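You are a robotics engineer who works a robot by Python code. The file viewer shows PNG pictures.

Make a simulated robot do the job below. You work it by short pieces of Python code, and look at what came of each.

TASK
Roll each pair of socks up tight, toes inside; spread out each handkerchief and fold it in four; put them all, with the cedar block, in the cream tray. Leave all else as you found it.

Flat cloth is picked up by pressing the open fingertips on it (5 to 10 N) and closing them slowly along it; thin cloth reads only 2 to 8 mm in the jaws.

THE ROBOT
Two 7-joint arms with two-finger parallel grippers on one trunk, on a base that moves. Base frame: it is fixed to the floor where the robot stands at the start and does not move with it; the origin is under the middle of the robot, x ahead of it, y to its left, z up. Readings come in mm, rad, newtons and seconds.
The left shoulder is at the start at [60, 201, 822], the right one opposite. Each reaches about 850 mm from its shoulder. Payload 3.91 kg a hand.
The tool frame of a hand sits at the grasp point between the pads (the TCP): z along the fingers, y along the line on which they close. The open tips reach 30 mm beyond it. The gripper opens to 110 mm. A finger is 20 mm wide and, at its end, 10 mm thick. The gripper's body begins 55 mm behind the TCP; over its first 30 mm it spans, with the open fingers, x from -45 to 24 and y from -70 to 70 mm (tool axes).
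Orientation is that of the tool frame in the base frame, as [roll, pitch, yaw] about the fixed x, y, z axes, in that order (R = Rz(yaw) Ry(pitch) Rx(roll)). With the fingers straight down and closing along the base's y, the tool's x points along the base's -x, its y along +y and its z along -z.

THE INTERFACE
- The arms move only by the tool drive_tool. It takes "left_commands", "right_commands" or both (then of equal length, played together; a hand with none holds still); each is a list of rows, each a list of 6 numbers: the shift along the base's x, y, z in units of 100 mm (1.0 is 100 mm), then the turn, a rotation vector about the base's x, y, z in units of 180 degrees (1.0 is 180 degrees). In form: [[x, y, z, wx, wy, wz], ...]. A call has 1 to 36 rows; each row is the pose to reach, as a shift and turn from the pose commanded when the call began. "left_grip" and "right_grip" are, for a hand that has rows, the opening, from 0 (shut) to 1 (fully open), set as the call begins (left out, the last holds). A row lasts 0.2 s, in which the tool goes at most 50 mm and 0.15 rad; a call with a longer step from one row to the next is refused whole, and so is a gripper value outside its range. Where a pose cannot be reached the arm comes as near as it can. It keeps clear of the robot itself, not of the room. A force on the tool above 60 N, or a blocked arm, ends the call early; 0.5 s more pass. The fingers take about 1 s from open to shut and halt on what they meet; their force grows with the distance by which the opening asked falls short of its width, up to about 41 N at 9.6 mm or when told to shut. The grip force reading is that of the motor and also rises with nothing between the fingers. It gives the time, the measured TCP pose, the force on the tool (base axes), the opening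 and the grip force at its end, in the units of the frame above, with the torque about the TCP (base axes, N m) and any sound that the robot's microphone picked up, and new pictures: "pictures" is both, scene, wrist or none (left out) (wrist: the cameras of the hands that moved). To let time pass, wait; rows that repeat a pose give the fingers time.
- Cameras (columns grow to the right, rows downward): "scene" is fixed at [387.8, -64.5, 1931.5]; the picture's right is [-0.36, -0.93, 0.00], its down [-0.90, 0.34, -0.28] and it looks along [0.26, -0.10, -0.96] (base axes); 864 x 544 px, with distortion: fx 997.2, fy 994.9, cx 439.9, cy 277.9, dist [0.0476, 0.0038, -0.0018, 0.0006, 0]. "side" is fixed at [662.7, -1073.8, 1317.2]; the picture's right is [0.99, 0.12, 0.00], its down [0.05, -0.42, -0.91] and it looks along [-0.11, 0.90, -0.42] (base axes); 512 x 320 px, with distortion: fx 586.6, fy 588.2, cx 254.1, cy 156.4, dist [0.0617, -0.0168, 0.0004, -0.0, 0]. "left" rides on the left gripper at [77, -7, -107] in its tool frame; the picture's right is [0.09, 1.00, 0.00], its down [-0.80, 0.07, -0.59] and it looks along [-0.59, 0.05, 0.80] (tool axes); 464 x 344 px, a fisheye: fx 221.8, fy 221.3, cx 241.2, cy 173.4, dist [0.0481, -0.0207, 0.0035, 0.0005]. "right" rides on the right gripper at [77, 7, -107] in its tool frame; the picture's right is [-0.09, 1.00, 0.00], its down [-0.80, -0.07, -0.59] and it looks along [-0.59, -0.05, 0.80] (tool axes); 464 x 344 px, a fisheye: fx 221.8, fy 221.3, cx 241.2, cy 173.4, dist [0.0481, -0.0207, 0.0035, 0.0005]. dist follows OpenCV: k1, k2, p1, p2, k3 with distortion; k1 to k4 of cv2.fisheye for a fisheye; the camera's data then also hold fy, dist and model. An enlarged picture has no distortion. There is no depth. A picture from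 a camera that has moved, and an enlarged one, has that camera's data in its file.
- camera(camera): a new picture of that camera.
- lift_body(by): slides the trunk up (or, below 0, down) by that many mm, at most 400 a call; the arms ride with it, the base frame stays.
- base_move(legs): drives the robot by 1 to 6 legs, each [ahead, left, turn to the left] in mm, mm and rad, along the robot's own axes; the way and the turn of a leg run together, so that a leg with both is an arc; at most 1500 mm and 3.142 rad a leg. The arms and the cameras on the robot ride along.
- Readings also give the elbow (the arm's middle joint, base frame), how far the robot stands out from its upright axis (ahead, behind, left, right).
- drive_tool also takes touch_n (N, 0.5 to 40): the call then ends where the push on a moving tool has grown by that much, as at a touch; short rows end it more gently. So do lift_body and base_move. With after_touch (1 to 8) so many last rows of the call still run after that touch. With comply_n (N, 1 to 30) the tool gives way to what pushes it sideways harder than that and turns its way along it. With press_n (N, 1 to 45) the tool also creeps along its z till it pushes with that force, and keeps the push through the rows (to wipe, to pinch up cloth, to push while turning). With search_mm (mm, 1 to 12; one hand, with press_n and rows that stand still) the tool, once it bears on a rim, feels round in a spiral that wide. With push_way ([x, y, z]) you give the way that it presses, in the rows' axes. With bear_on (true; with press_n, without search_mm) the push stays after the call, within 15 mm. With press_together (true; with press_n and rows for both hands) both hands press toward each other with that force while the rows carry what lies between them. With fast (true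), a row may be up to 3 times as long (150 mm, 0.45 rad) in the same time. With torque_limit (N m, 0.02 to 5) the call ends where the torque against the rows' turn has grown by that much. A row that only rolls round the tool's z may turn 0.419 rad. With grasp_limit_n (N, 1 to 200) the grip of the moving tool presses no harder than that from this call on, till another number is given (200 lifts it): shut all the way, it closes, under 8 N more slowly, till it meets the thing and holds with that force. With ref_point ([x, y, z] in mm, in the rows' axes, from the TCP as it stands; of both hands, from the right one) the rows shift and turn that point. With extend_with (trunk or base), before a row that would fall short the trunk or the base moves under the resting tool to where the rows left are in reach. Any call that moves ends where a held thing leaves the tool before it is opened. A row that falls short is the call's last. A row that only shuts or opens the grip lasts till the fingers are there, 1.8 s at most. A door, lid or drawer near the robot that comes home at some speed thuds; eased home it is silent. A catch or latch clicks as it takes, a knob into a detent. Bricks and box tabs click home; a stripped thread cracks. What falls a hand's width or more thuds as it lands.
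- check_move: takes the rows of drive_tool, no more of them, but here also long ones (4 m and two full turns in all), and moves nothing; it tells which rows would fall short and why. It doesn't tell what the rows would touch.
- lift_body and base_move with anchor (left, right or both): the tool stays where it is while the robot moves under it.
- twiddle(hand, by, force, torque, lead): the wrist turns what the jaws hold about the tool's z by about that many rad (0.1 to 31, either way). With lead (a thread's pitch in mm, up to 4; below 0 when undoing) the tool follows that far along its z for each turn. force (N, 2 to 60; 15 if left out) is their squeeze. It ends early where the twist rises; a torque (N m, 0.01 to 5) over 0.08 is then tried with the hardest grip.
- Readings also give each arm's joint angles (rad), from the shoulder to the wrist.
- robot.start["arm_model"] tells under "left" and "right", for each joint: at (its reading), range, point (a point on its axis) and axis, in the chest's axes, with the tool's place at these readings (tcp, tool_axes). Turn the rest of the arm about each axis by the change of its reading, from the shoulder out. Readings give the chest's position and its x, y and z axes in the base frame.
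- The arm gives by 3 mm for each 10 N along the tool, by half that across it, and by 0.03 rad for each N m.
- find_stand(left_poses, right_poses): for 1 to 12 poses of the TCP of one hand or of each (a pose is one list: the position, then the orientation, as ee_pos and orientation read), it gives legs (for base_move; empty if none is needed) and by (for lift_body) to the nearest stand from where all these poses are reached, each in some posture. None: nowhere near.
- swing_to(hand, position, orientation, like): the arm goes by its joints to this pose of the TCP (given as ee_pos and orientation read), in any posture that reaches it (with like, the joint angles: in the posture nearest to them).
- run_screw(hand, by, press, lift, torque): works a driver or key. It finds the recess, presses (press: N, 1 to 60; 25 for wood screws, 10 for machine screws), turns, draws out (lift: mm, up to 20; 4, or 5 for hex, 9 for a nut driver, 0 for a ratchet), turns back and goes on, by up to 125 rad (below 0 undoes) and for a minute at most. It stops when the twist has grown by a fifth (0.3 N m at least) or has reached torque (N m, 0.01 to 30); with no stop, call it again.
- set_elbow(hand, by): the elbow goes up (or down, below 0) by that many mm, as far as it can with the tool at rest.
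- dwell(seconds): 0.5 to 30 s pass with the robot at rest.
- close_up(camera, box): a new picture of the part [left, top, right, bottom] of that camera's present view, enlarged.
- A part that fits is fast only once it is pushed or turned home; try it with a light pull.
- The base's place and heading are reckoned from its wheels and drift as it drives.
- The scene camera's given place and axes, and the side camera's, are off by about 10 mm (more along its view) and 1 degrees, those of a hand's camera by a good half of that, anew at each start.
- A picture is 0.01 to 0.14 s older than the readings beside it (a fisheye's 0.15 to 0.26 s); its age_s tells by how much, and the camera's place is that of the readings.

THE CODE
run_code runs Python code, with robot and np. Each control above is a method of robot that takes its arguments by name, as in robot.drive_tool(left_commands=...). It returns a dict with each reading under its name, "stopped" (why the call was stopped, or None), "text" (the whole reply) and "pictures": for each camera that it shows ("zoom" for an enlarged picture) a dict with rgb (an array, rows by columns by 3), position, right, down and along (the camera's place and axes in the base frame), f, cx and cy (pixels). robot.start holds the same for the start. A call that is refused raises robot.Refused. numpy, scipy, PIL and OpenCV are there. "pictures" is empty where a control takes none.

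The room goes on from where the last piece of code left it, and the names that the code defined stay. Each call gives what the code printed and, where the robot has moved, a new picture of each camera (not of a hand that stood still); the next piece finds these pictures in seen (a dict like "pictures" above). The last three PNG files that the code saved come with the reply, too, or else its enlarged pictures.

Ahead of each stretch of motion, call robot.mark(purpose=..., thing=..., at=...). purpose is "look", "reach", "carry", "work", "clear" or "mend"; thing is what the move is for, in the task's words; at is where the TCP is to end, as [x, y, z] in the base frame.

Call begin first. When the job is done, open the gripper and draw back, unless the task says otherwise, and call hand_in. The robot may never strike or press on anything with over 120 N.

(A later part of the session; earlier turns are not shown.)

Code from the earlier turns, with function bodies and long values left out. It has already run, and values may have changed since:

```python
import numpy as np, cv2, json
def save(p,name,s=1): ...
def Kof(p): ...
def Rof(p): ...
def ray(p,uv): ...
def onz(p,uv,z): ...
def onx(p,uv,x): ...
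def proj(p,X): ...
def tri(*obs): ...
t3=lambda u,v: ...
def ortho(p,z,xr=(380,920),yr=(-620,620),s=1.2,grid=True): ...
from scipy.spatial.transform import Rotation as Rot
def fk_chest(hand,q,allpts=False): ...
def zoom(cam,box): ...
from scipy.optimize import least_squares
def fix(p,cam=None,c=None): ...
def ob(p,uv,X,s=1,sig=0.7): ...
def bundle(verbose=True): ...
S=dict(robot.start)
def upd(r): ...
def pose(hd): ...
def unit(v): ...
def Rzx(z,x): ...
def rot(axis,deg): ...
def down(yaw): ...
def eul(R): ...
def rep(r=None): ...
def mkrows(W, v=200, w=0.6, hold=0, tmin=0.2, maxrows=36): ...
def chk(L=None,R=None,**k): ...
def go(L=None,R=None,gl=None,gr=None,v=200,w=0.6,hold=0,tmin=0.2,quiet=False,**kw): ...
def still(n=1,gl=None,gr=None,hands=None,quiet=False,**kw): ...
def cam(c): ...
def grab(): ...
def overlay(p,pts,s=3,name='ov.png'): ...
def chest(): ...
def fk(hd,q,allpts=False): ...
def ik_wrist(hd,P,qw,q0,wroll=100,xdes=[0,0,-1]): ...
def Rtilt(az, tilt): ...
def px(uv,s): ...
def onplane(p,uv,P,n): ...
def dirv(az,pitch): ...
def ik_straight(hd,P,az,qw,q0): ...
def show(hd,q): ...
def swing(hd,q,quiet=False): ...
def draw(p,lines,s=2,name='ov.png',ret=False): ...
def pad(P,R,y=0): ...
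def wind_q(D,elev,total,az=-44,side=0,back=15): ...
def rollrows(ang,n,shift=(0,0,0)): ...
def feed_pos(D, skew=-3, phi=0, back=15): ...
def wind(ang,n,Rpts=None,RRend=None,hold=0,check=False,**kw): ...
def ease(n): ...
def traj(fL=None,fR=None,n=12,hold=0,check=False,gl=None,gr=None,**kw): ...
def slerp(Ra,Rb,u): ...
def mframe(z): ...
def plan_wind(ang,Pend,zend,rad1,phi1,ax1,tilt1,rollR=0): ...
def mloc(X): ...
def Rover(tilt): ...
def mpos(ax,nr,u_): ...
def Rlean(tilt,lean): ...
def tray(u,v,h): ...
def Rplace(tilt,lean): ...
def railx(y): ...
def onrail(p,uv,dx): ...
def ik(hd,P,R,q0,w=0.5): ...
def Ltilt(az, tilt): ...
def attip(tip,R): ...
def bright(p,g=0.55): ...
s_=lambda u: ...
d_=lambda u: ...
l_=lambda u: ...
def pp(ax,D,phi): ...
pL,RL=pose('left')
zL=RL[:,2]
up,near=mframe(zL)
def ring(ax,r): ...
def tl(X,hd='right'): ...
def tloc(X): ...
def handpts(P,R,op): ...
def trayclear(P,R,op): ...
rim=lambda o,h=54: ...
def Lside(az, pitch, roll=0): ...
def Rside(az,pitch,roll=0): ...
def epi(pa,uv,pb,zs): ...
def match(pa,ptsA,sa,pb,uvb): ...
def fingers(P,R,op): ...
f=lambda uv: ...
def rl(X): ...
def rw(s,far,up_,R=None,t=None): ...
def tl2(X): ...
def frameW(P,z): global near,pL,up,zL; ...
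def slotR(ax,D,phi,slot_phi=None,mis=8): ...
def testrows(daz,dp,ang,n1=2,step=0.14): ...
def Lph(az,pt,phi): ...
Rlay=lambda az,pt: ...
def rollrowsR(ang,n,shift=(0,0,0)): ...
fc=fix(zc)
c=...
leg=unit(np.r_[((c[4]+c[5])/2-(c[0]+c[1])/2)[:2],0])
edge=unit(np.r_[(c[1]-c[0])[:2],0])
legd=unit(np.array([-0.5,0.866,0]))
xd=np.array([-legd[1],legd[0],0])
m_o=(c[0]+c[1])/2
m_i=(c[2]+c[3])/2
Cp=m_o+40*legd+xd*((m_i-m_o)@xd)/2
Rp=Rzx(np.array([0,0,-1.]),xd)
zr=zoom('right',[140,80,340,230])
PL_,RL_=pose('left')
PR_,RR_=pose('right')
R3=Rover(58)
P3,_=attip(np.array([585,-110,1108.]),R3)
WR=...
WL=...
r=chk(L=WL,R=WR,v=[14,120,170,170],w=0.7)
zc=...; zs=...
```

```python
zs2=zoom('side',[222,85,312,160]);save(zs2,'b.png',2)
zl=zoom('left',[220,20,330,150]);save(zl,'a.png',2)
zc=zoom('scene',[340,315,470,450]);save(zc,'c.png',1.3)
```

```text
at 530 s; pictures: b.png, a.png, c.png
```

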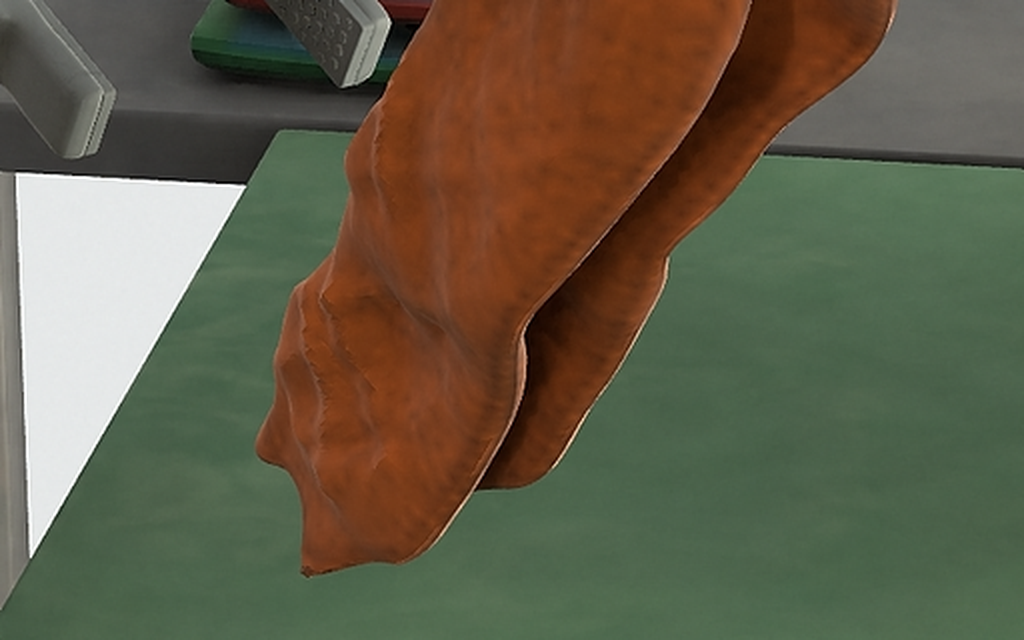

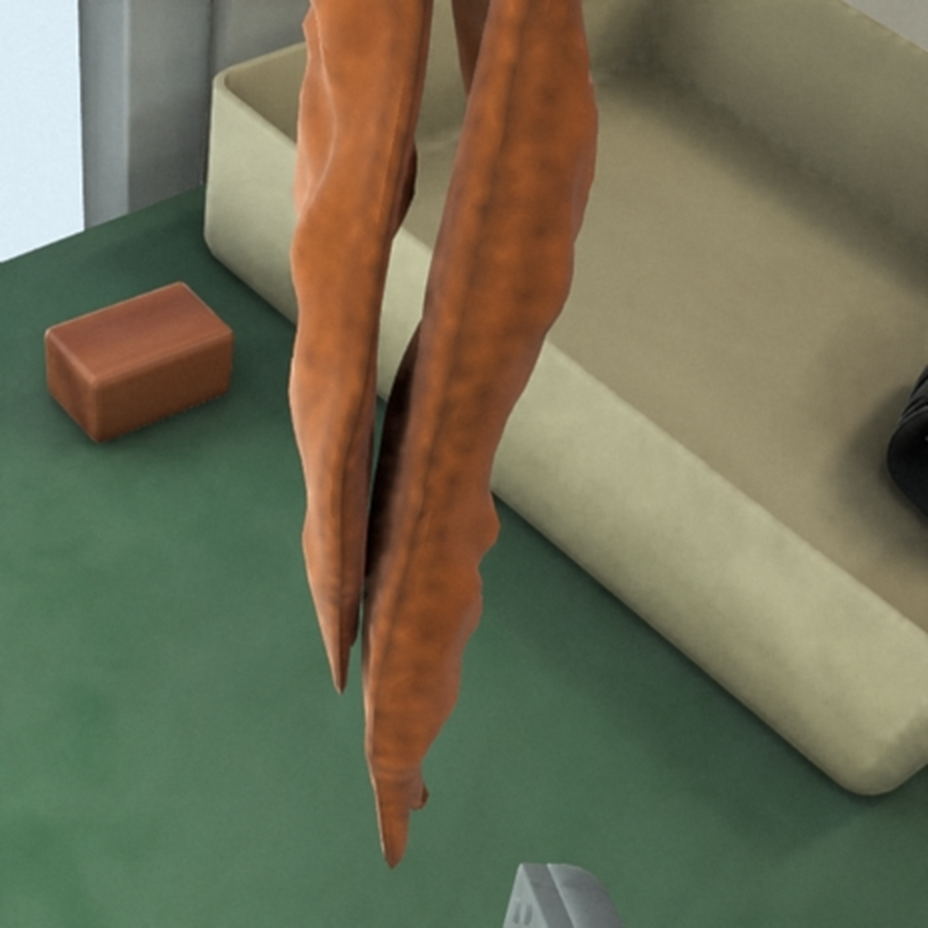

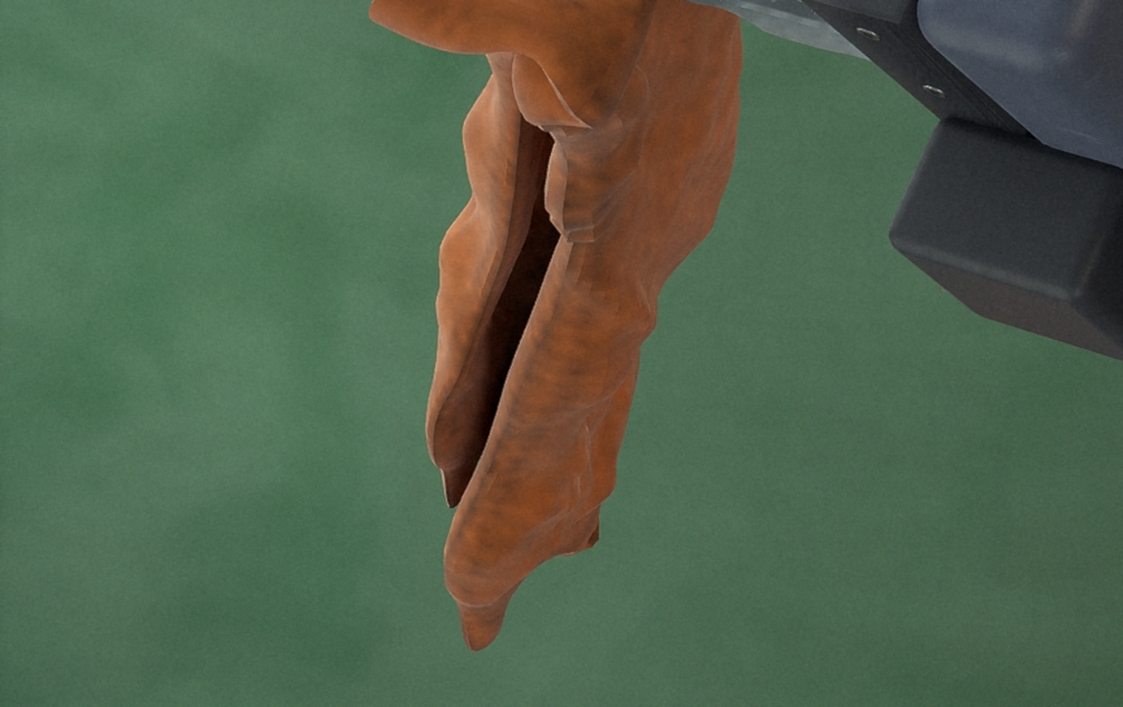

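```python
fs,fl,fc=fix(zs2),fix(zl),fix(zc)
A1,e=tri((fs,px((262,460),2)),(fl,px((393,866),2)),(fc,px((475,650),1.3)));print('near toe instep horn',A1,e)
A2,e=tri((fs,px((305,575),2)),(fl,px((424,805),2)),(fc,px((595,545),1.3)));print('near toe sole horn',A2,e)
B1,e=tri((fl,px((340,692),2)),(fc,px((452,507),1.3)));print('far toe instep horn',B1,e)
A3,e=tri((fs,px((298,285),2)),(fc,px((447,585),1.3)));print('near instep shoulder',A3,e)
nrm=np.cross(unit(A2-A1),[0,0,1]);nrm=unit(nrm);print('width dir',unit(A2-A1),'normal',nrm)
def onp(uv,P0): 
    d=ray(fs,px(uv,2))[0];o=np.array(fs['position']);return (o+d*((P0-o)@nrm)/(d@nrm)).round(0)
wd=unit(np.r_[(A2-A1)[:2],0])
for n,uv,P0 in [('near sole low',(410,560),A1),('near sole mid',(522,335),A1),('near sole hi',(745,10),A1),('near instep',(385,100),A1),('near instep hi',(432,0),A1),('far sole low',(540,483),B1),('far sole mid',(667,260),B1),('far heel',(890,30),B1)]:
    X=onp(uv,P0);print(n,X,round((X-A1)@wd),round(X[2]-A1[2]))
print('B1',round((B1-A1)@wd),round(B1[2]-A1[2]),'A2',round((A2-A1)@wd),round(A2[2]-A1[2]))
```

```text
near toe instep horn [505.  -53.5 875.9] [1.5, 2.2, 2.3]
near toe sole horn [518.4 -82.2 860. ] [1.2, 1.3, 1.4]
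far toe instep horn [528.3 -56.9 904.1] [0.4, 0.4]
near instep shoulder [513.7 -50.8 916.6] [0.7, 0.7]
width dir [ 0.37809384 -0.80979801 -0.44863374] normal [-0.90610247 -0.42305829  0.        ]
near sole low [ 552. -154.  897.] 111 21
near sole mid [ 582. -218.  974.] 182 98
near sole hi [ 628. -316. 1071.] 290 195
near instep [ 546. -142.  993.] 98 117
near instep hi [ 559. -170. 1024.] 128 148
far sole low [ 580. -169.  922.] 136 46
far sole mid [ 610. -231.  995.] 205 119
far heel [ 651. -320. 1070.] 303 194
B1 13 28 A2 32 -16
at 530 s; pictures: none, as the robot has not moved
```

```python
wd=dirv(-47,0);nrm=np.cross(wd,[0,0,1]);A1=np.array(A1);B1=np.array(B1)
for n,uv,P0 in [('near horn2',(305,575),A1),('near sole low',(410,560),A1),('near sole mid',(522,335),A1),('near sole hi',(745,10),A1),('near shoulder',(298,285),A1),('near instep',(385,100),A1),('near instep hi',(432,0),A1),('far sole low',(540,483),B1),('far sole mid',(667,260),B1),('far heel',(890,30),B1)]:
    X=onp(uv,P0);print(n,X,round((X-A1)@wd),round(X[2]-A1[2]))
print('B1',round((B1-A1)@wd),round(B1[2]-A1[2]),round((B1-A1)@nrm))
Rg=Lph(-46,-29,0)
Pg=A1+wd*22+np.array([0,0,36.])-nrm*6
print(Pg)
L=fingers(Pg,Rg,6)
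draw(zs2,L+[[B1]],2,'a.png')
```

```text
near horn2 [517. -66. 852.] 17 -24
near sole low [545. -96. 871.] 58 -5
near sole mid [ 573. -126.  937.] 99 61
near sole hi [ 620. -177. 1026.] 169 150
near shoulder [517. -66. 923.] 17 47
near instep [540. -91. 975.] 51 99
near instep hi [ 551. -103. 1002.] 68 126
far sole low [ 575. -107.  895.] 87 19
far sole mid [ 603. -137.  959.] 128 83
far heel [ 648. -186. 1026.] 194 150
B1 18 28 -15
[524.39208613 -65.49779128 911.9       ]
at 530 s; pictures: a.png
```

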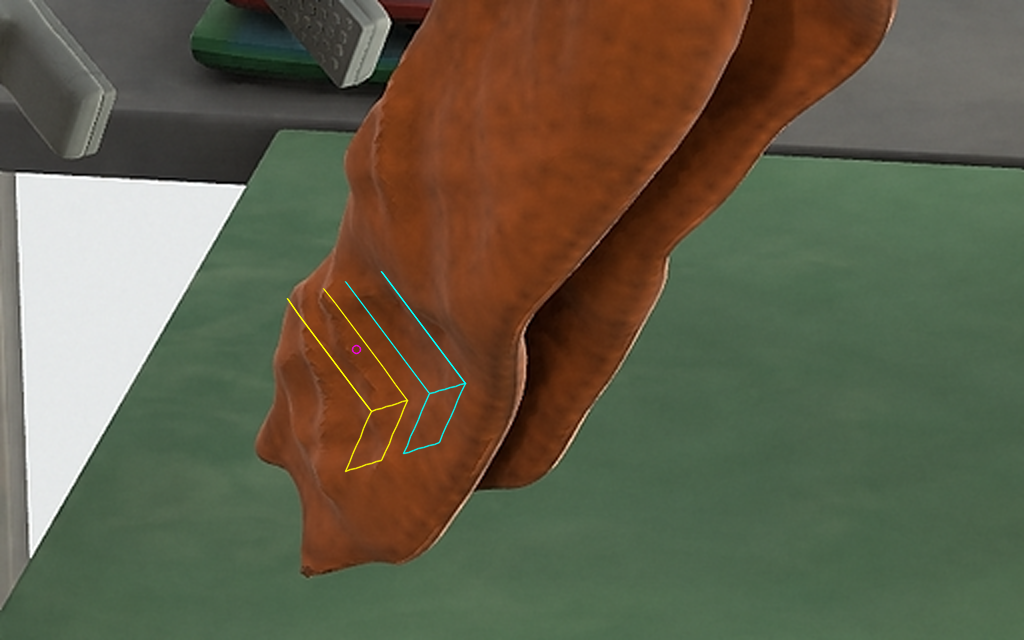

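```python
Rg=Lph(-47,-29,0)
Pg=A1+wd*22+np.array([0,0,48.])-nrm*6
WL=[(Pg-55*Rg[:,2],Rg),(Pg,Rg)]
r=chk(L=WL,v=[130,90])
if 'every' in r['text']:
    robot.mark(purpose='reach',thing='orange socks',at=Pg.tolist())
    go(L=WL,v=[130,90],gl=56)
    zl=cam('left');save(zl,'a.png',2)
    zs2=zoom('side',[215,75,320,160]);P_,R_=pose('left');draw(zs2,fingers(P_,R_,5),2,'b.png')
```

```text
7 rows: every row is in reach
t=531.8 stop=None
 L p=[524.7, -65.5, 923.5] z=[0.6, -0.64, -0.49] x=[0.34, -0.35, 0.87] F=[1.0, 0.8, 0.0] open=56.4 gf=0.0 q=[1.24, -0.7, 1.74, 2.02, -1.55, -0.49, -1.4]
 R p=[567.5, -130.7, 1120.7] z=[0.59, 0.61, -0.53] x=[0.71, -0.7, -0.0] F=[-0.9, -0.8, -1.1] open=7.3 gf=13.9 q=[1.11, 0.64, 2.24, 1.43, -0.83, 1.33, -1.59]
at 532 s; pictures: scene, left, side, a.png, b.png
```

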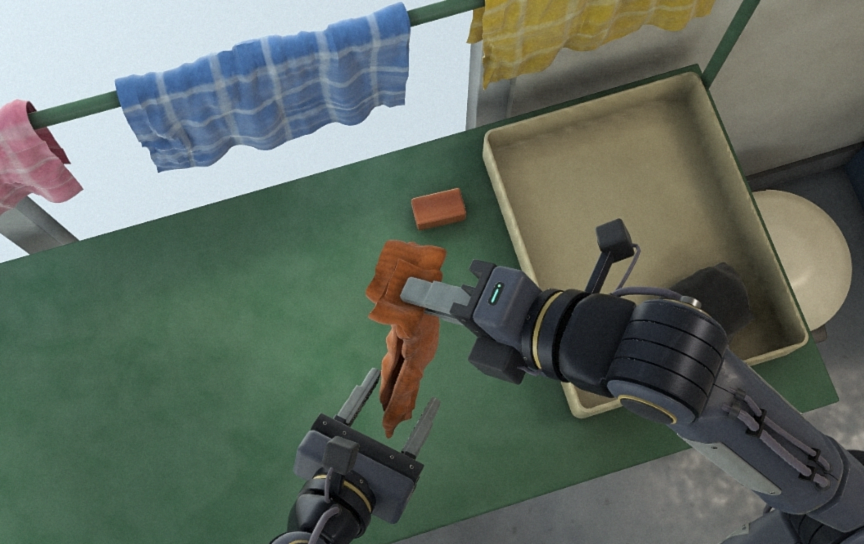

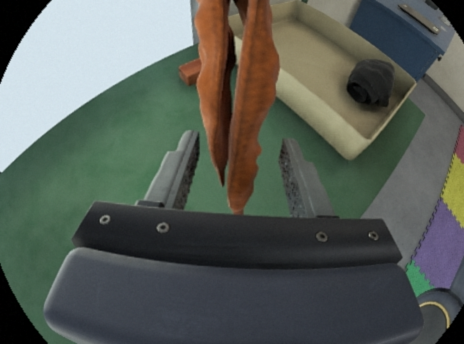

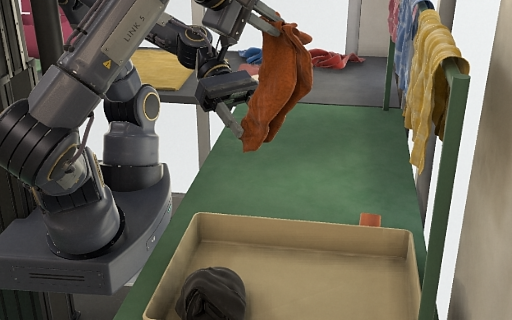

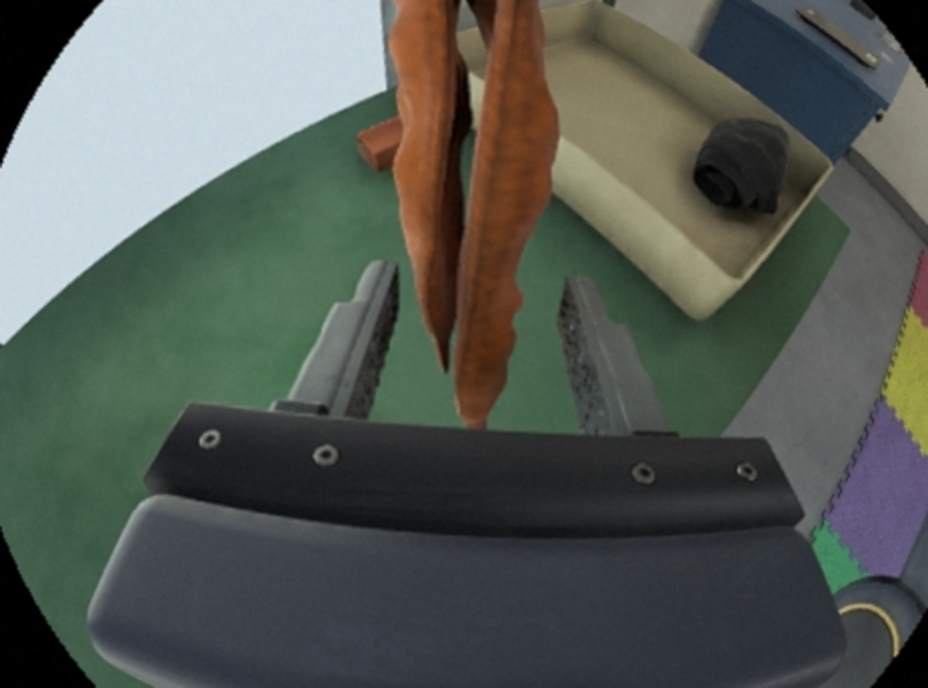

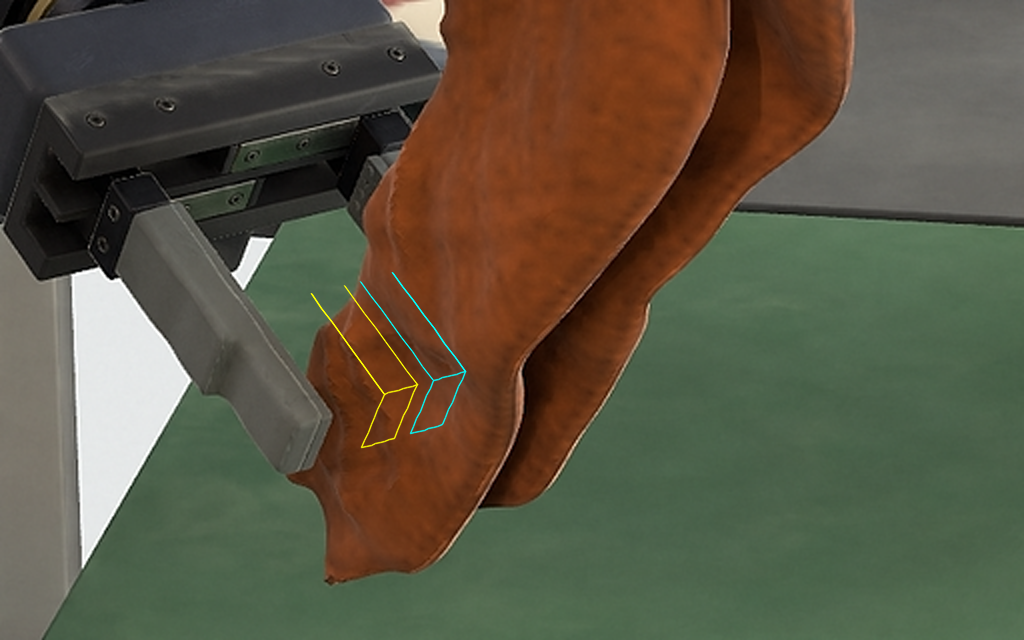

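```python
X,e=tri((fix(zl),px((447,374),2)),(fl,px((340,692),2)),(fc,px((452,507),1.3)));print(X,e,tl(X,'left'))
print(tl(A1,'left'),tl(np.array(A3),'left'))
X,e=tri((fix(zl),px((421,320),2)),(fc,px((432,455),1.3)));print('far instep shoulder?',X,e,tl(X,'left'))
zc2=zoom('scene',[340,345,470,460]);save(zc2,'c.png',1.3)
```

```text
[528.6 -57.5 904.1] [1.2, 0.7, 0.8] [-18.  -8.   7.]
[-52.   6.   4.] [-15.  -2. -13.]
far instep shoulder? [535.4 -56.  936.4] [1.1, 1.1] [ 12. -14.  -6.]
at 532 s; pictures: c.png
```

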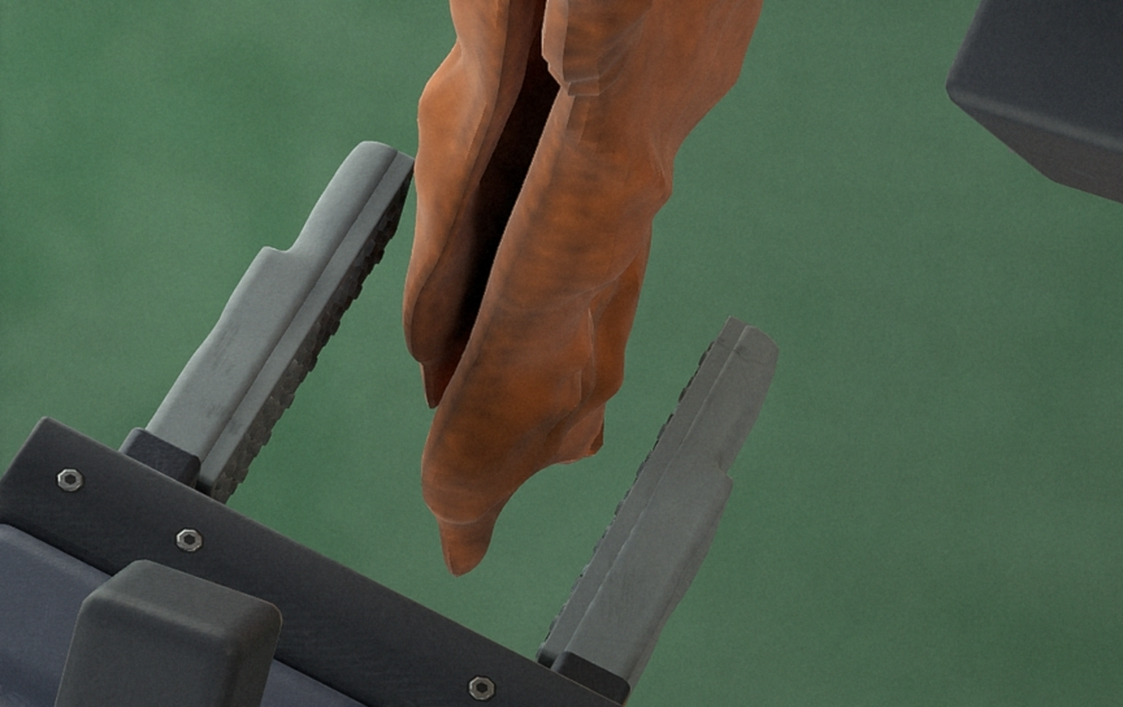

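```python
P_,R_=pose('left')
Pn=P_+3*R_[:,0]-3*R_[:,1]
go(L=[(Pn,R_)],gl=0,hold=4,grasp_limit_n=200)
zl=cam('left');save(zl,'a.png',2)
zs2=zoom('side',[205,10,335,160]);save(zs2,'b.png',2)
P_,R_=pose('left');frameW(P_,R_[:,2]);pR,RR=pose('right');print('R tip',mloc(pR+30*RR[:,2]))
```

```text
t=533.0 stop=None
 L p=[527.4, -64.8, 925.8] z=[0.6, -0.64, -0.48] x=[0.33, -0.35, 0.88] F=[1.1, 0.8, -0.2] open=3.6 gf=41.1 q=[1.24, -0.7, 1.74, 2.01, -1.56, -0.49, -1.4]
 R p=[567.4, -130.7, 1120.8] z=[0.59, 0.61, -0.53] x=[0.71, -0.7, -0.0] F=[-0.8, -0.7, -1.4] open=7.3 gf=13.7 q=[1.11, 0.64, 2.24, 1.43, -0.83, 1.33, -1.59]
R tip [-21.  -9. 193.]
at 533 s; pictures: scene, left, side, a.png, b.png
```

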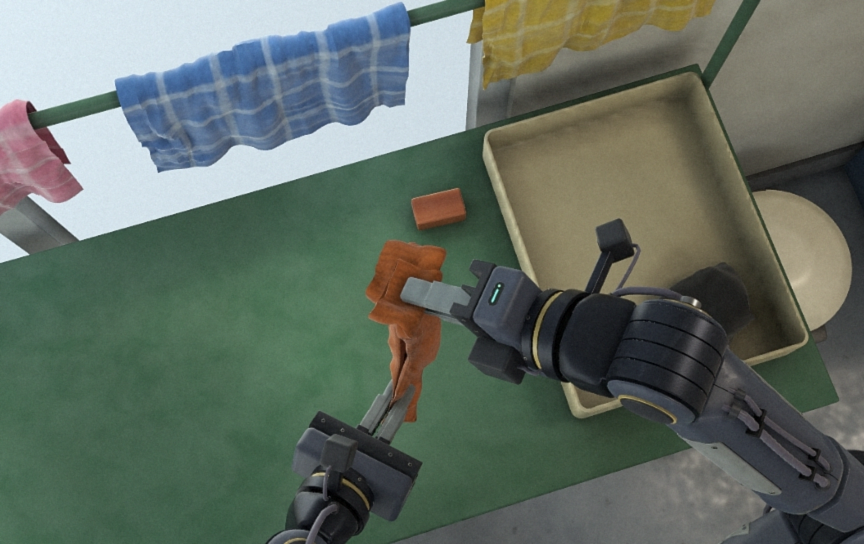

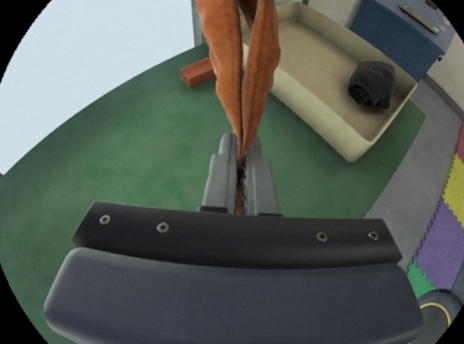

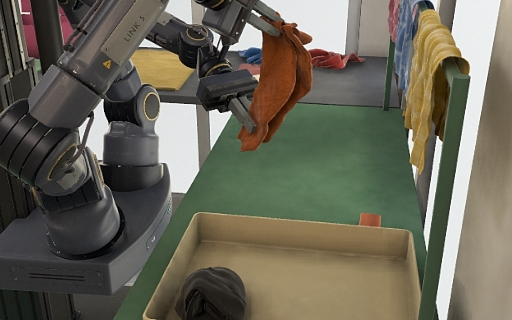

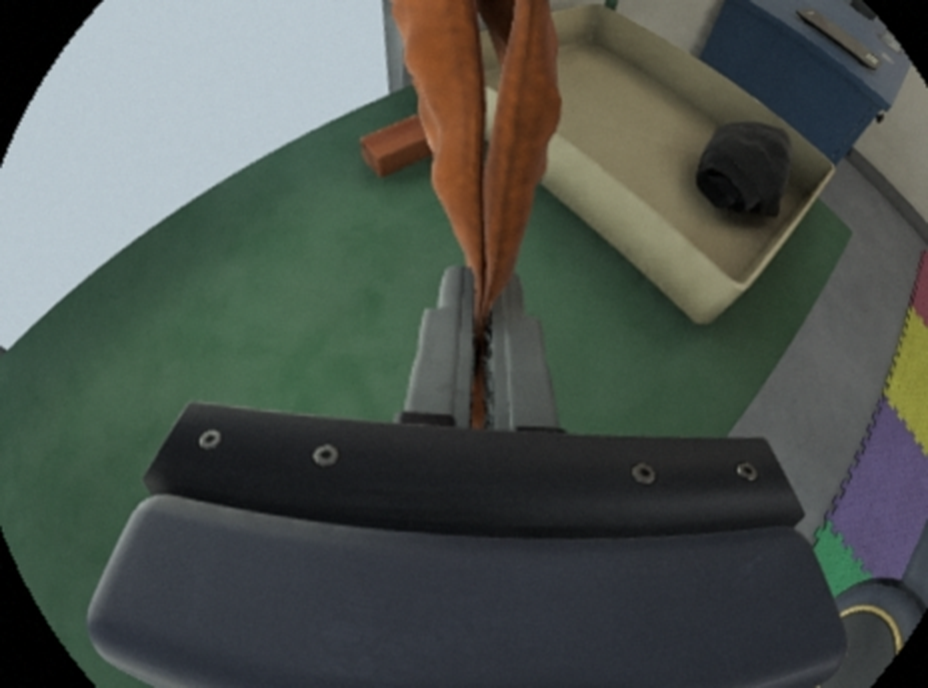

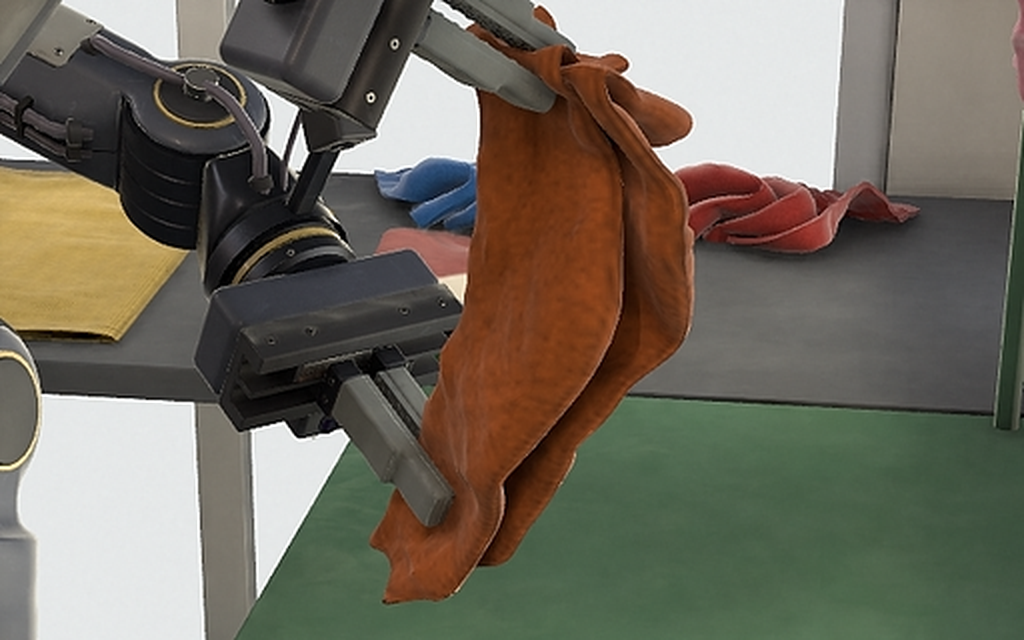

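```python
q=np.array(S['left_joint angles']);P_,R_=pose('left')
def manifold(P,Rt,q0,q3s):
    qq=q0.copy();out=[]
    for q3 in q3s:
        def res(x):
            p,Rr=fk('left',x); return np.r_[p-P,300*Rot.from_matrix(Rr@Rt.T).as_rotvec(),100*(x[2]-q3),0.3*(x-qq)]
        qq=least_squares(res,qq).x;out.append(np.r_[qq,fk('left',qq,True)[2][3]])
    return np.array(out)
for P,az,pt in [(P_,-47,-29),(P_,-42,-29),(P_,-37,-29),(np.array([560,-100,915.]),-44,-29),(np.array([581,-136,897.]),-44,-29)]:
    o=manifold(P,Lph(az,pt,0),q,[1.74,1.5,1.2,0.9,0.6,0.2,-0.2,-0.6])
    print(P.round(0),az,pt);print(o[:,[2,4,5,6,7,8,9]].round(2))
```

```text
[527. -65. 926.] -47 -29
[[ 1.74000e+00 -1.56000e+00 -5.10000e-01 -1.40000e+00  1.24760e+02
   1.47540e+02  1.13526e+03]
 [ 1.50000e+00 -1.41000e+00 -8.40000e-01 -1.36000e+00  9.85800e+01
   6.18700e+01  1.08274e+03]
 [ 1.20000e+00 -1.20000e+00 -1.31000e+00 -1.21000e+00  1.16240e+02
  -3.80700e+01  9.71020e+02]
 [ 9.00000e-01 -9.80000e-01 -1.69000e+00 -1.02000e+00  1.81040e+02
  -7.95100e+01  8.64540e+02]
 [ 6.00000e-01 -7.40000e-01 -1.94000e+00 -8.00000e-01  2.53600e+02
  -7.55100e+01  7.92330e+02]
 [ 2.00000e-01 -4.00000e-01 -2.13000e+00 -4.70000e-01  3.39620e+02
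  -3.70200e+01  7.38240e+02]
 [-2.00000e-01 -1.00000e-02 -2.20000e+00 -9.00000e-02  4.14440e+02
   2.34000e+01  7.16320e+02]
 [-6.00000e-01  4.20000e-01 -2.12000e+00  3.20000e-01  4.81420e+02
   1.08460e+02  7.25600e+02]]
[527. -65. 926.] -42 -29
[[ 1.74000e+00 -1.60000e+00 -4.20000e-01 -1.28000e+00  1.14650e+02
   1.43890e+02  1.13159e+03]
 [ 1.50000e+00 -1.44000e+00 -7.50000e-01 -1.25000e+00  8.65300e+01
   5.99900e+01  1.07662e+03]
 [ 1.20000e+00 -1.24000e+00 -1.23000e+00 -1.12000e+00  1.02760e+02
  -3.77200e+01  9.63980e+02]
 [ 9.00000e-01 -1.03000e+00 -1.61000e+00 -9.40000e-01  1.67110e+02
  -7.93900e+01  8.58950e+02]
 [ 6.00000e-01 -8.20000e-01 -1.87000e+00 -7.40000e-01  2.39990e+02
  -7.73700e+01  7.88620e+02]
 [ 2.00000e-01 -5.10000e-01 -2.09000e+00 -4.50000e-01  3.27220e+02
  -4.24400e+01  7.36560e+02]
 [-2.00000e-01 -1.40000e-01 -2.19000e+00 -9.00000e-02  4.04040e+02
   1.40100e+01  7.16100e+02]
 [-6.00000e-01  2.90000e-01 -2.16000e+00  3.30000e-01  4.74200e+02
   9.47200e+01  7.26230e+02]]
[527. -65. 926.] -37 -29
[[ 1.74000e+00 -1.70000e+00 -3.40000e-01 -1.10000e+00  1.04750e+02
   1.37680e+02  1.12658e+03]
 [ 1.50000e+00 -1.50000e+00 -6.70000e-01 -1.12000e+00  7.56100e+01
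   5.62700e+01  1.06881e+03]
 [ 1.20000e+00 -1.29000e+00 -1.15000e+00 -1.01000e+00  9.10700e+01
  -3.77700e+01  9.55740e+02]
 [ 9.00000e-01 -1.10000e+00 -1.53000e+00 -8.60000e-01  1.54670e+02
  -7.88200e+01  8.52740e+02]
 [ 6.00000e-01 -9.00000e-01 -1.80000e+00 -6.80000e-01  2.27350e+02
  -7.84800e+01  7.84540e+02]
 [ 2.00000e-01 -6.20000e-01 -2.04000e+00 -4.20000e-01  3.15180e+02
  -4.70200e+01  7.34630e+02]
 [-2.00000e-01 -2.80000e-01 -2.17000e+00 -1.00000e-01  3.93470e+02
   5.36000e+00  7.15640e+02]
 [-6.00000e-01  1.50000e-01 -2.19000e+00  3.20000e-01  4.66260e+02
   8.13700e+01  7.26610e+02]]
[ 560. -100.  915.] -44 -29
[[ 1.74000e+00 -1.43000e+00 -6.10000e-01 -1.32000e+00  1.34580e+02
   7.12300e+01  1.09953e+03]
 [ 1.50000e+00 -1.30000e+00 -9.10000e-01 -1.23000e+00  1.20520e+02
   2.95000e+00  1.03483e+03]
 [ 1.20000e+00 -1.10000e+00 -1.29000e+00 -1.06000e+00  1.43910e+02
  -6.16000e+01  9.28190e+02]
 [ 9.00000e-01 -8.90000e-01 -1.59000e+00 -8.70000e-01  1.99410e+02
  -8.20800e+01  8.34730e+02]
 [ 6.00000e-01 -6.80000e-01 -1.79000e+00 -6.60000e-01  2.60840e+02
  -7.15100e+01  7.71260e+02]
 [ 2.00000e-01 -4.00000e-01 -1.96000e+00 -3.80000e-01  3.35950e+02
  -3.40900e+01  7.23120e+02]
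 [-2.00000e-01 -8.00000e-02 -2.02000e+00 -8.00000e-02  4.03740e+02
   1.96000e+01  7.03650e+02]
 [-6.00000e-01  2.70000e-01 -2.00000e+00  2.60000e-01  4.67330e+02
   9.20400e+01  7.11940e+02]]
[ 581. -136.  897.] -44 -29
[[ 1.7400e+00 -1.3200e+00 -6.8000e-01 -1.2600e+00  1.4894e+02  2.1700e+01
   1.0623e+03]
 [ 1.5000e+00 -1.1900e+00 -9.5000e-01 -1.1400e+00  1.4076e+02 -3.1390e+01
   9.9304e+02]
 [ 1.2000e+00 -1.0100e+00 -1.2700e+00 -9.6000e-01  1.6449e+02 -7.3730e+01
   8.9276e+02]
 [ 9.0000e-01 -8.1000e-01 -1.5200e+00 -7.7000e-01  2.1266e+02 -8.1530e+01
   8.0907e+02]
 [ 6.0000e-01 -6.2000e-01 -1.6800e+00 -5.8000e-01  2.6591e+02 -6.6870e+01
   7.5227e+02]
 [ 2.0000e-01 -3.6000e-01 -1.8200e+00 -3.3000e-01  3.3260e+02 -3.0450e+01
   7.0882e+02]
 [-2.0000e-01 -1.0000e-01 -1.8800e+00 -6.0000e-02  3.9456e+02  1.8180e+01
   6.9118e+02]
 [-6.0000e-01  2.0000e-01 -1.8600e+00  2.3000e-01  4.5472e+02  8.1340e+01
   6.9852e+02]]
at 533 s; pictures: none, as the robot has not moved
```

```python
np.set_printoptions(suppress=True,linewidth=200)
for P,az,pt in [(P_,-47,-29),(P_,-43,-29),(P_,-39,-29),(np.array([560,-100,915.]),-44,-29)]:
    o=manifold(P,Lph(az,pt,0),q,[1.74,1.85,1.95,2.05,2.15,2.25,2.35,2.5])
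    print(P.round(0),az,pt);print(o.round(2))
print(robot.check_move(left_commands=rollrows(7.8,26))['text'][:300])
```

```text
[527. -65. 926.] -47 -29
[[   1.26   -0.71    1.74    2.01   -1.56   -0.51   -1.4   124.76  147.54 1135.26]
 [   1.3    -0.6     1.85    2.01   -1.63   -0.39   -1.4   140.65  178.12 1147.16]
 [   1.34   -0.52    1.95    2.01   -1.7    -0.3    -1.38  154.55  200.64 1153.62]
 [   1.4    -0.46    2.05    2.01   -1.78   -0.23   -1.33  167.24  218.88 1157.35]
 [   1.47   -0.42    2.15    2.01   -1.89   -0.18   -1.25  178.58  233.71 1159.32]
 [   1.54   -0.38    2.25    2.01   -2.04   -0.13   -1.12  188.66  245.93 1160.17]
 [   1.61   -0.35    2.35    2.01   -2.29   -0.09   -0.9   197.66  256.16 1160.3 ]
 [   1.73   -0.31    2.5     2.01   -2.96   -0.06   -0.26  209.53  268.8  1159.67]]
[527. -65. 926.] -43 -29
[[   1.22   -0.72    1.74    2.01   -1.59   -0.44   -1.31  116.66  144.83 1132.43]
 [   1.26   -0.62    1.85    2.01   -1.67   -0.32   -1.29  133.4   175.06 1145.16]
 [   1.31   -0.54    1.95    2.01   -1.77   -0.23   -1.24  148.05  197.37 1152.25]
 [   1.37   -0.48    2.05    2.01   -1.91   -0.16   -1.14  161.46  215.46 1156.47]
 [   1.43   -0.43    2.15    2.01   -2.15   -0.1    -0.93  173.46  230.19 1158.82]
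 [   1.5    -0.39    2.25    2.01   -2.63   -0.07   -0.48  184.13  242.32 1159.96]
 [   1.58   -0.36    2.35    2.01   -3.36   -0.06    0.23  193.67  252.48 1160.32]
 [   1.7    -0.32    2.5     2.01   -4.04   -0.09    0.88  206.27  265.04 1159.94]]
[527. -65. 926.] -39 -29
[[   1.19   -0.74    1.74    2.01   -1.65   -0.37   -1.18  108.68  140.44 1128.75]
 [   1.23   -0.64    1.85    2.01   -1.77   -0.25   -1.12  126.11  170.28 1142.5 ]
 [   1.28   -0.56    1.95    2.01   -1.94   -0.16   -1.    141.45  192.41 1150.37]
 [   1.34   -0.5     2.05    2.01   -2.27   -0.1    -0.71  155.56  210.42 1155.21]
 [   1.4    -0.45    2.15    2.01   -2.97   -0.07   -0.04  168.23  225.11 1158.05]
 [   1.47   -0.41    2.25    2.01   -3.74   -0.08    0.7   179.55  237.25 1159.57]
 [   1.55   -0.37    2.35    2.01   -4.11   -0.11    1.04  189.69  247.43 1160.22]
 [   1.67   -0.34    2.5     2.01   -4.34   -0.16    1.24  203.12  259.99 1160.16]]
[ 560. -100.  915.] -44 -29
[[   1.36   -0.95    1.74    1.88   -1.43   -0.61   -1.32  134.58   71.23 1099.53]
 [   1.39   -0.84    1.85    1.88   -1.48   -0.49   -1.34  147.12  100.4  1119.07]
 [   1.43   -0.76    1.95    1.88   -1.53   -0.39   -1.36  159.77  124.15 1131.94]
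 [   1.48   -0.69    2.05    1.88   -1.59   -0.31   -1.36  172.65  145.02 1141.08]
 [   1.53   -0.63    2.15    1.88   -1.65   -0.24   -1.35  185.2   163.17 1147.35]
 [   1.59   -0.58    2.25    1.88   -1.72   -0.17   -1.31  197.15  178.94 1151.49]
 [   1.66   -0.54    2.35    1.88   -1.85   -0.12   -1.23  208.41  192.68 1154.05]
 [   1.77   -0.49    2.5     1.88   -2.37   -0.05   -0.75  224.04  210.26 1155.82]]
left hand would fall short: row 15, 16, 17, 26 (row 15: joint 7 at its end (1 is at the shoulder); short by 1.0 mm and 0.087 rad; another posture of the arm reaches the last pose; with extend_with the robot looks for a place from which the rows are in reach)
at 533 s; pictures: scene, side
```

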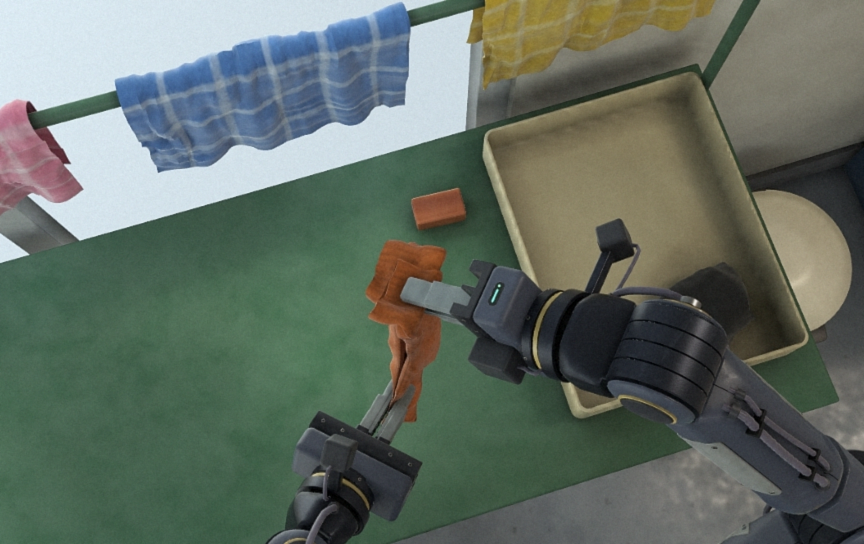

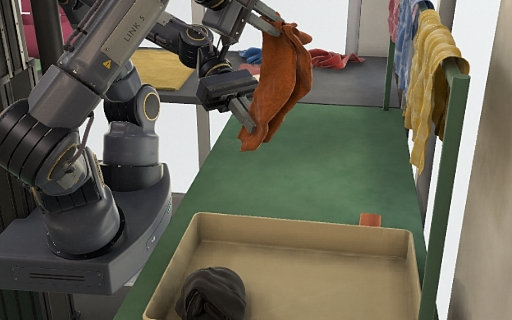

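```python
for P,az,pt in [(P_,-39,-33),(P_,-39,-35),(P_,-39,-25),(np.array([545,-80,925.]),-39,-31)]:
    o=manifold(P,Lph(az,pt,0),q,[1.74,1.85,1.95,2.05,2.15,2.25,2.35,2.5])
    print(P.round(0),az,pt);print(o[:,[2,4,5,6]].round(2).T)
for daz,dp in ((8,-33),(8,-34.5),(8,-32),(8,-25)):
    rows=testrows(daz,dp,0.01)[:2]
    z=dirv(-47+daz,dp);R0=Rot.from_rotvec(np.array(rows[-1][3:])*np.pi)
    # emulate long winding by wrapped rotation vectors
    rr=[[0,0,0]+list((Rot.from_rotvec(-z*a)*R0).as_rotvec()/np.pi) for a in np.arange(0.27,8.7,0.27)]
    try: print(daz,dp,robot.check_move(left_commands=rows+rr)['text'][:150])
    except Exception as e: print(e)
```

```text
[527. -65. 926.] -39 -33
[[ 1.74  1.85  1.95  2.05  2.15  2.25  2.35  2.5 ]
 [-1.91 -2.1  -2.34 -2.64 -2.99 -3.31 -3.57 -3.84]
 [-0.42 -0.31 -0.24 -0.2  -0.18 -0.18 -0.19 -0.23]
 [-0.94 -0.8  -0.61 -0.34 -0.03  0.27  0.51  0.75]]
[527. -65. 926.] -39 -35
[[ 1.74  1.85  1.95  2.05  2.15  2.25  2.35  2.5 ]
 [-2.01 -2.21 -2.44 -2.71 -2.98 -3.24 -3.45 -3.69]
 [-0.45 -0.36 -0.29 -0.25 -0.24 -0.23 -0.24 -0.27]
 [-0.84 -0.69 -0.51 -0.28 -0.03  0.19  0.38  0.6 ]]
[527. -65. 926.] -39 -25
[[ 1.74  1.85  1.95  2.05  2.15  2.25  2.35  2.5 ]
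 [-1.34 -1.3  -1.19 -0.89  0.01  0.82  1.09  1.23]
 [-0.36 -0.24 -0.15 -0.08 -0.05 -0.07 -0.11 -0.17]
 [-1.48 -1.58 -1.74 -2.08 -3.02 -3.86 -4.15 -4.33]]
[545. -80. 925.] -39 -31
[[ 1.74  1.85  1.95  2.05  2.15  2.25  2.35  2.5 ]
 [-1.7  -1.83 -1.98 -2.19 -2.51 -2.94 -3.39 -3.85]
 [-0.47 -0.35 -0.27 -0.2  -0.15 -0.12 -0.13 -0.16]
 [-1.07 -1.02 -0.92 -0.75 -0.47 -0.07  0.35  0.77]]
8 -33 left hand would fall short: row 14, 15 (row 14: joint 5, 7 at its end (1 is at the shoulder); short by 1.0 mm and 0.244 rad; another posture of the ar
8 -34.5 left hand would fall short: row 14, 15 (row 14: joint 5, 7 at its end (1 is at the shoulder); short by 1.0 mm and 0.244 rad; another posture of the ar
8 -32 left hand would fall short: row 14, 15 (row 14: joint 5, 7 at its end (1 is at the shoulder); short by 1.0 mm and 0.244 rad; another posture of the ar
8 -25 left hand would fall short: row 14, 15 (row 14: joint 5, 7 at its end (1 is at the shoulder); short by 1.0 mm and 0.227 rad; another posture of the ar
at 533 s; pictures: scene, side
```

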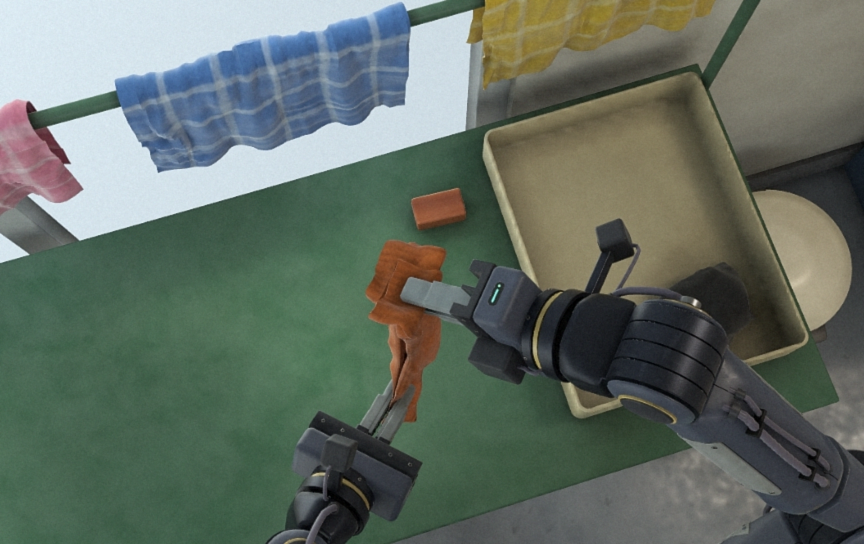

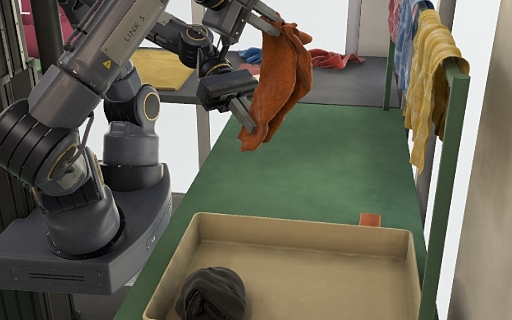

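```python
def windgo(ang,n,ax1,D1,phi1,R1,zend=None,n1=0,hold=2,check=True,gr=None):
    P_,R_=pose('left');z0=R_[:,2];zend=z0 if zend is None else unit(zend)
    frameW(P_,zend);pR,RR=pose('right');v=pR+30*RR[:,2]-pL
    ax0=v@zL;D0=np.hypot(v@up,v@near);ph0=np.degrees(np.arctan2(v@near,v@up));print('from ax %.0f D %.0f phi %.0f'%(ax0,D0,ph0))
    R1=R1() if callable(R1) else R1
    c=np.cross(z0,zend);rv=c/max(np.linalg.norm(c),1e-9)*np.arccos(np.clip(z0@zend,-1,1)) if n1 else np.zeros(3)
    rl=[[0,0,0]+list(rv*k/n1/np.pi) for k in range(1,n1+1)];rr=[[0]*6]*n1
    for k in range(1,n+1):
        u=k/n
        rl.append([0,0,0]+list(((Rot.from_rotvec(-zend*ang*u)*Rot.from_rotvec(rv)).as_rotvec() if n1 else -zend*ang*u)/np.pi))
        Ro=slerp(RR,R1,u);p=pp(ax0+(ax1-ax0)*u,D0+(D1-D0)*u,ph0+(phi1-ph0)*u)-30*Ro[:,2]
        rr.append(list((p-pR)/100)+list(Rot.from_matrix(Ro@RR.T).as_rotvec()/np.pi))
    t=robot.check_move(left_commands=rl,right_commands=rr)['text'];print(t[:300])
    if 'every' not in t or check=='only': return False
    kw={} if gr is None else {'right_grip':gr/110}
    r=upd(robot.drive_tool(left_commands=rl+rl[-1:]*hold,right_commands=rr+rr[-1:]*hold,**kw));rep()
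    print([l for l in r['text'].split('\n') if 'short' in l or 'left joints allow' in l]);return True
robot.mark(purpose='work',thing='orange socks',at=pose('left')[0].tolist())
ok=windgo(2.2,15,-3,160,35,lambda:Rlean(58,18),zend=dirv(-39,-26),n1=2,gr=0)
if ok:
    zs2=zoom('side',[185,20,335,170]);save(zs2,'b.png',2)
    zc2=zoom('scene',[320,290,520,470]);save(zc2,'c.png',1.3)
print(Rlean(58,18).round(2))
```

```text
from ax -11 D 194 phi 0
every row is in reach
t=537.0 stop=None
 L p=[527.5, -64.9, 925.7] z=[0.7, -0.57, -0.44] x=[0.35, 0.8, -0.48] F=[0.5, -0.4, 0.8] open=3.6 gf=40.3 q=[1.34, -0.48, 2.08, 2.05, -0.91, -0.04, 0.06]
 R p=[505.4, -196.9, 1055.9] z=[0.25, 0.89, -0.38] x=[0.57, -0.45, -0.69] F=[-0.4, 0.6, -2.2] open=7.3 gf=13.9 q=[1.32, 0.99, 2.34, 1.54, -0.46, 1.44, -1.27]
["left joints allow a turn about the tool's z of: [1.92, -5.411]"]
[[ 0.56 -0.79  0.25]
 [-0.45 -0.04  0.89]
 [-0.69 -0.61 -0.38]]
at 538 s; pictures: scene, right, left, side, b.png, c.png
```

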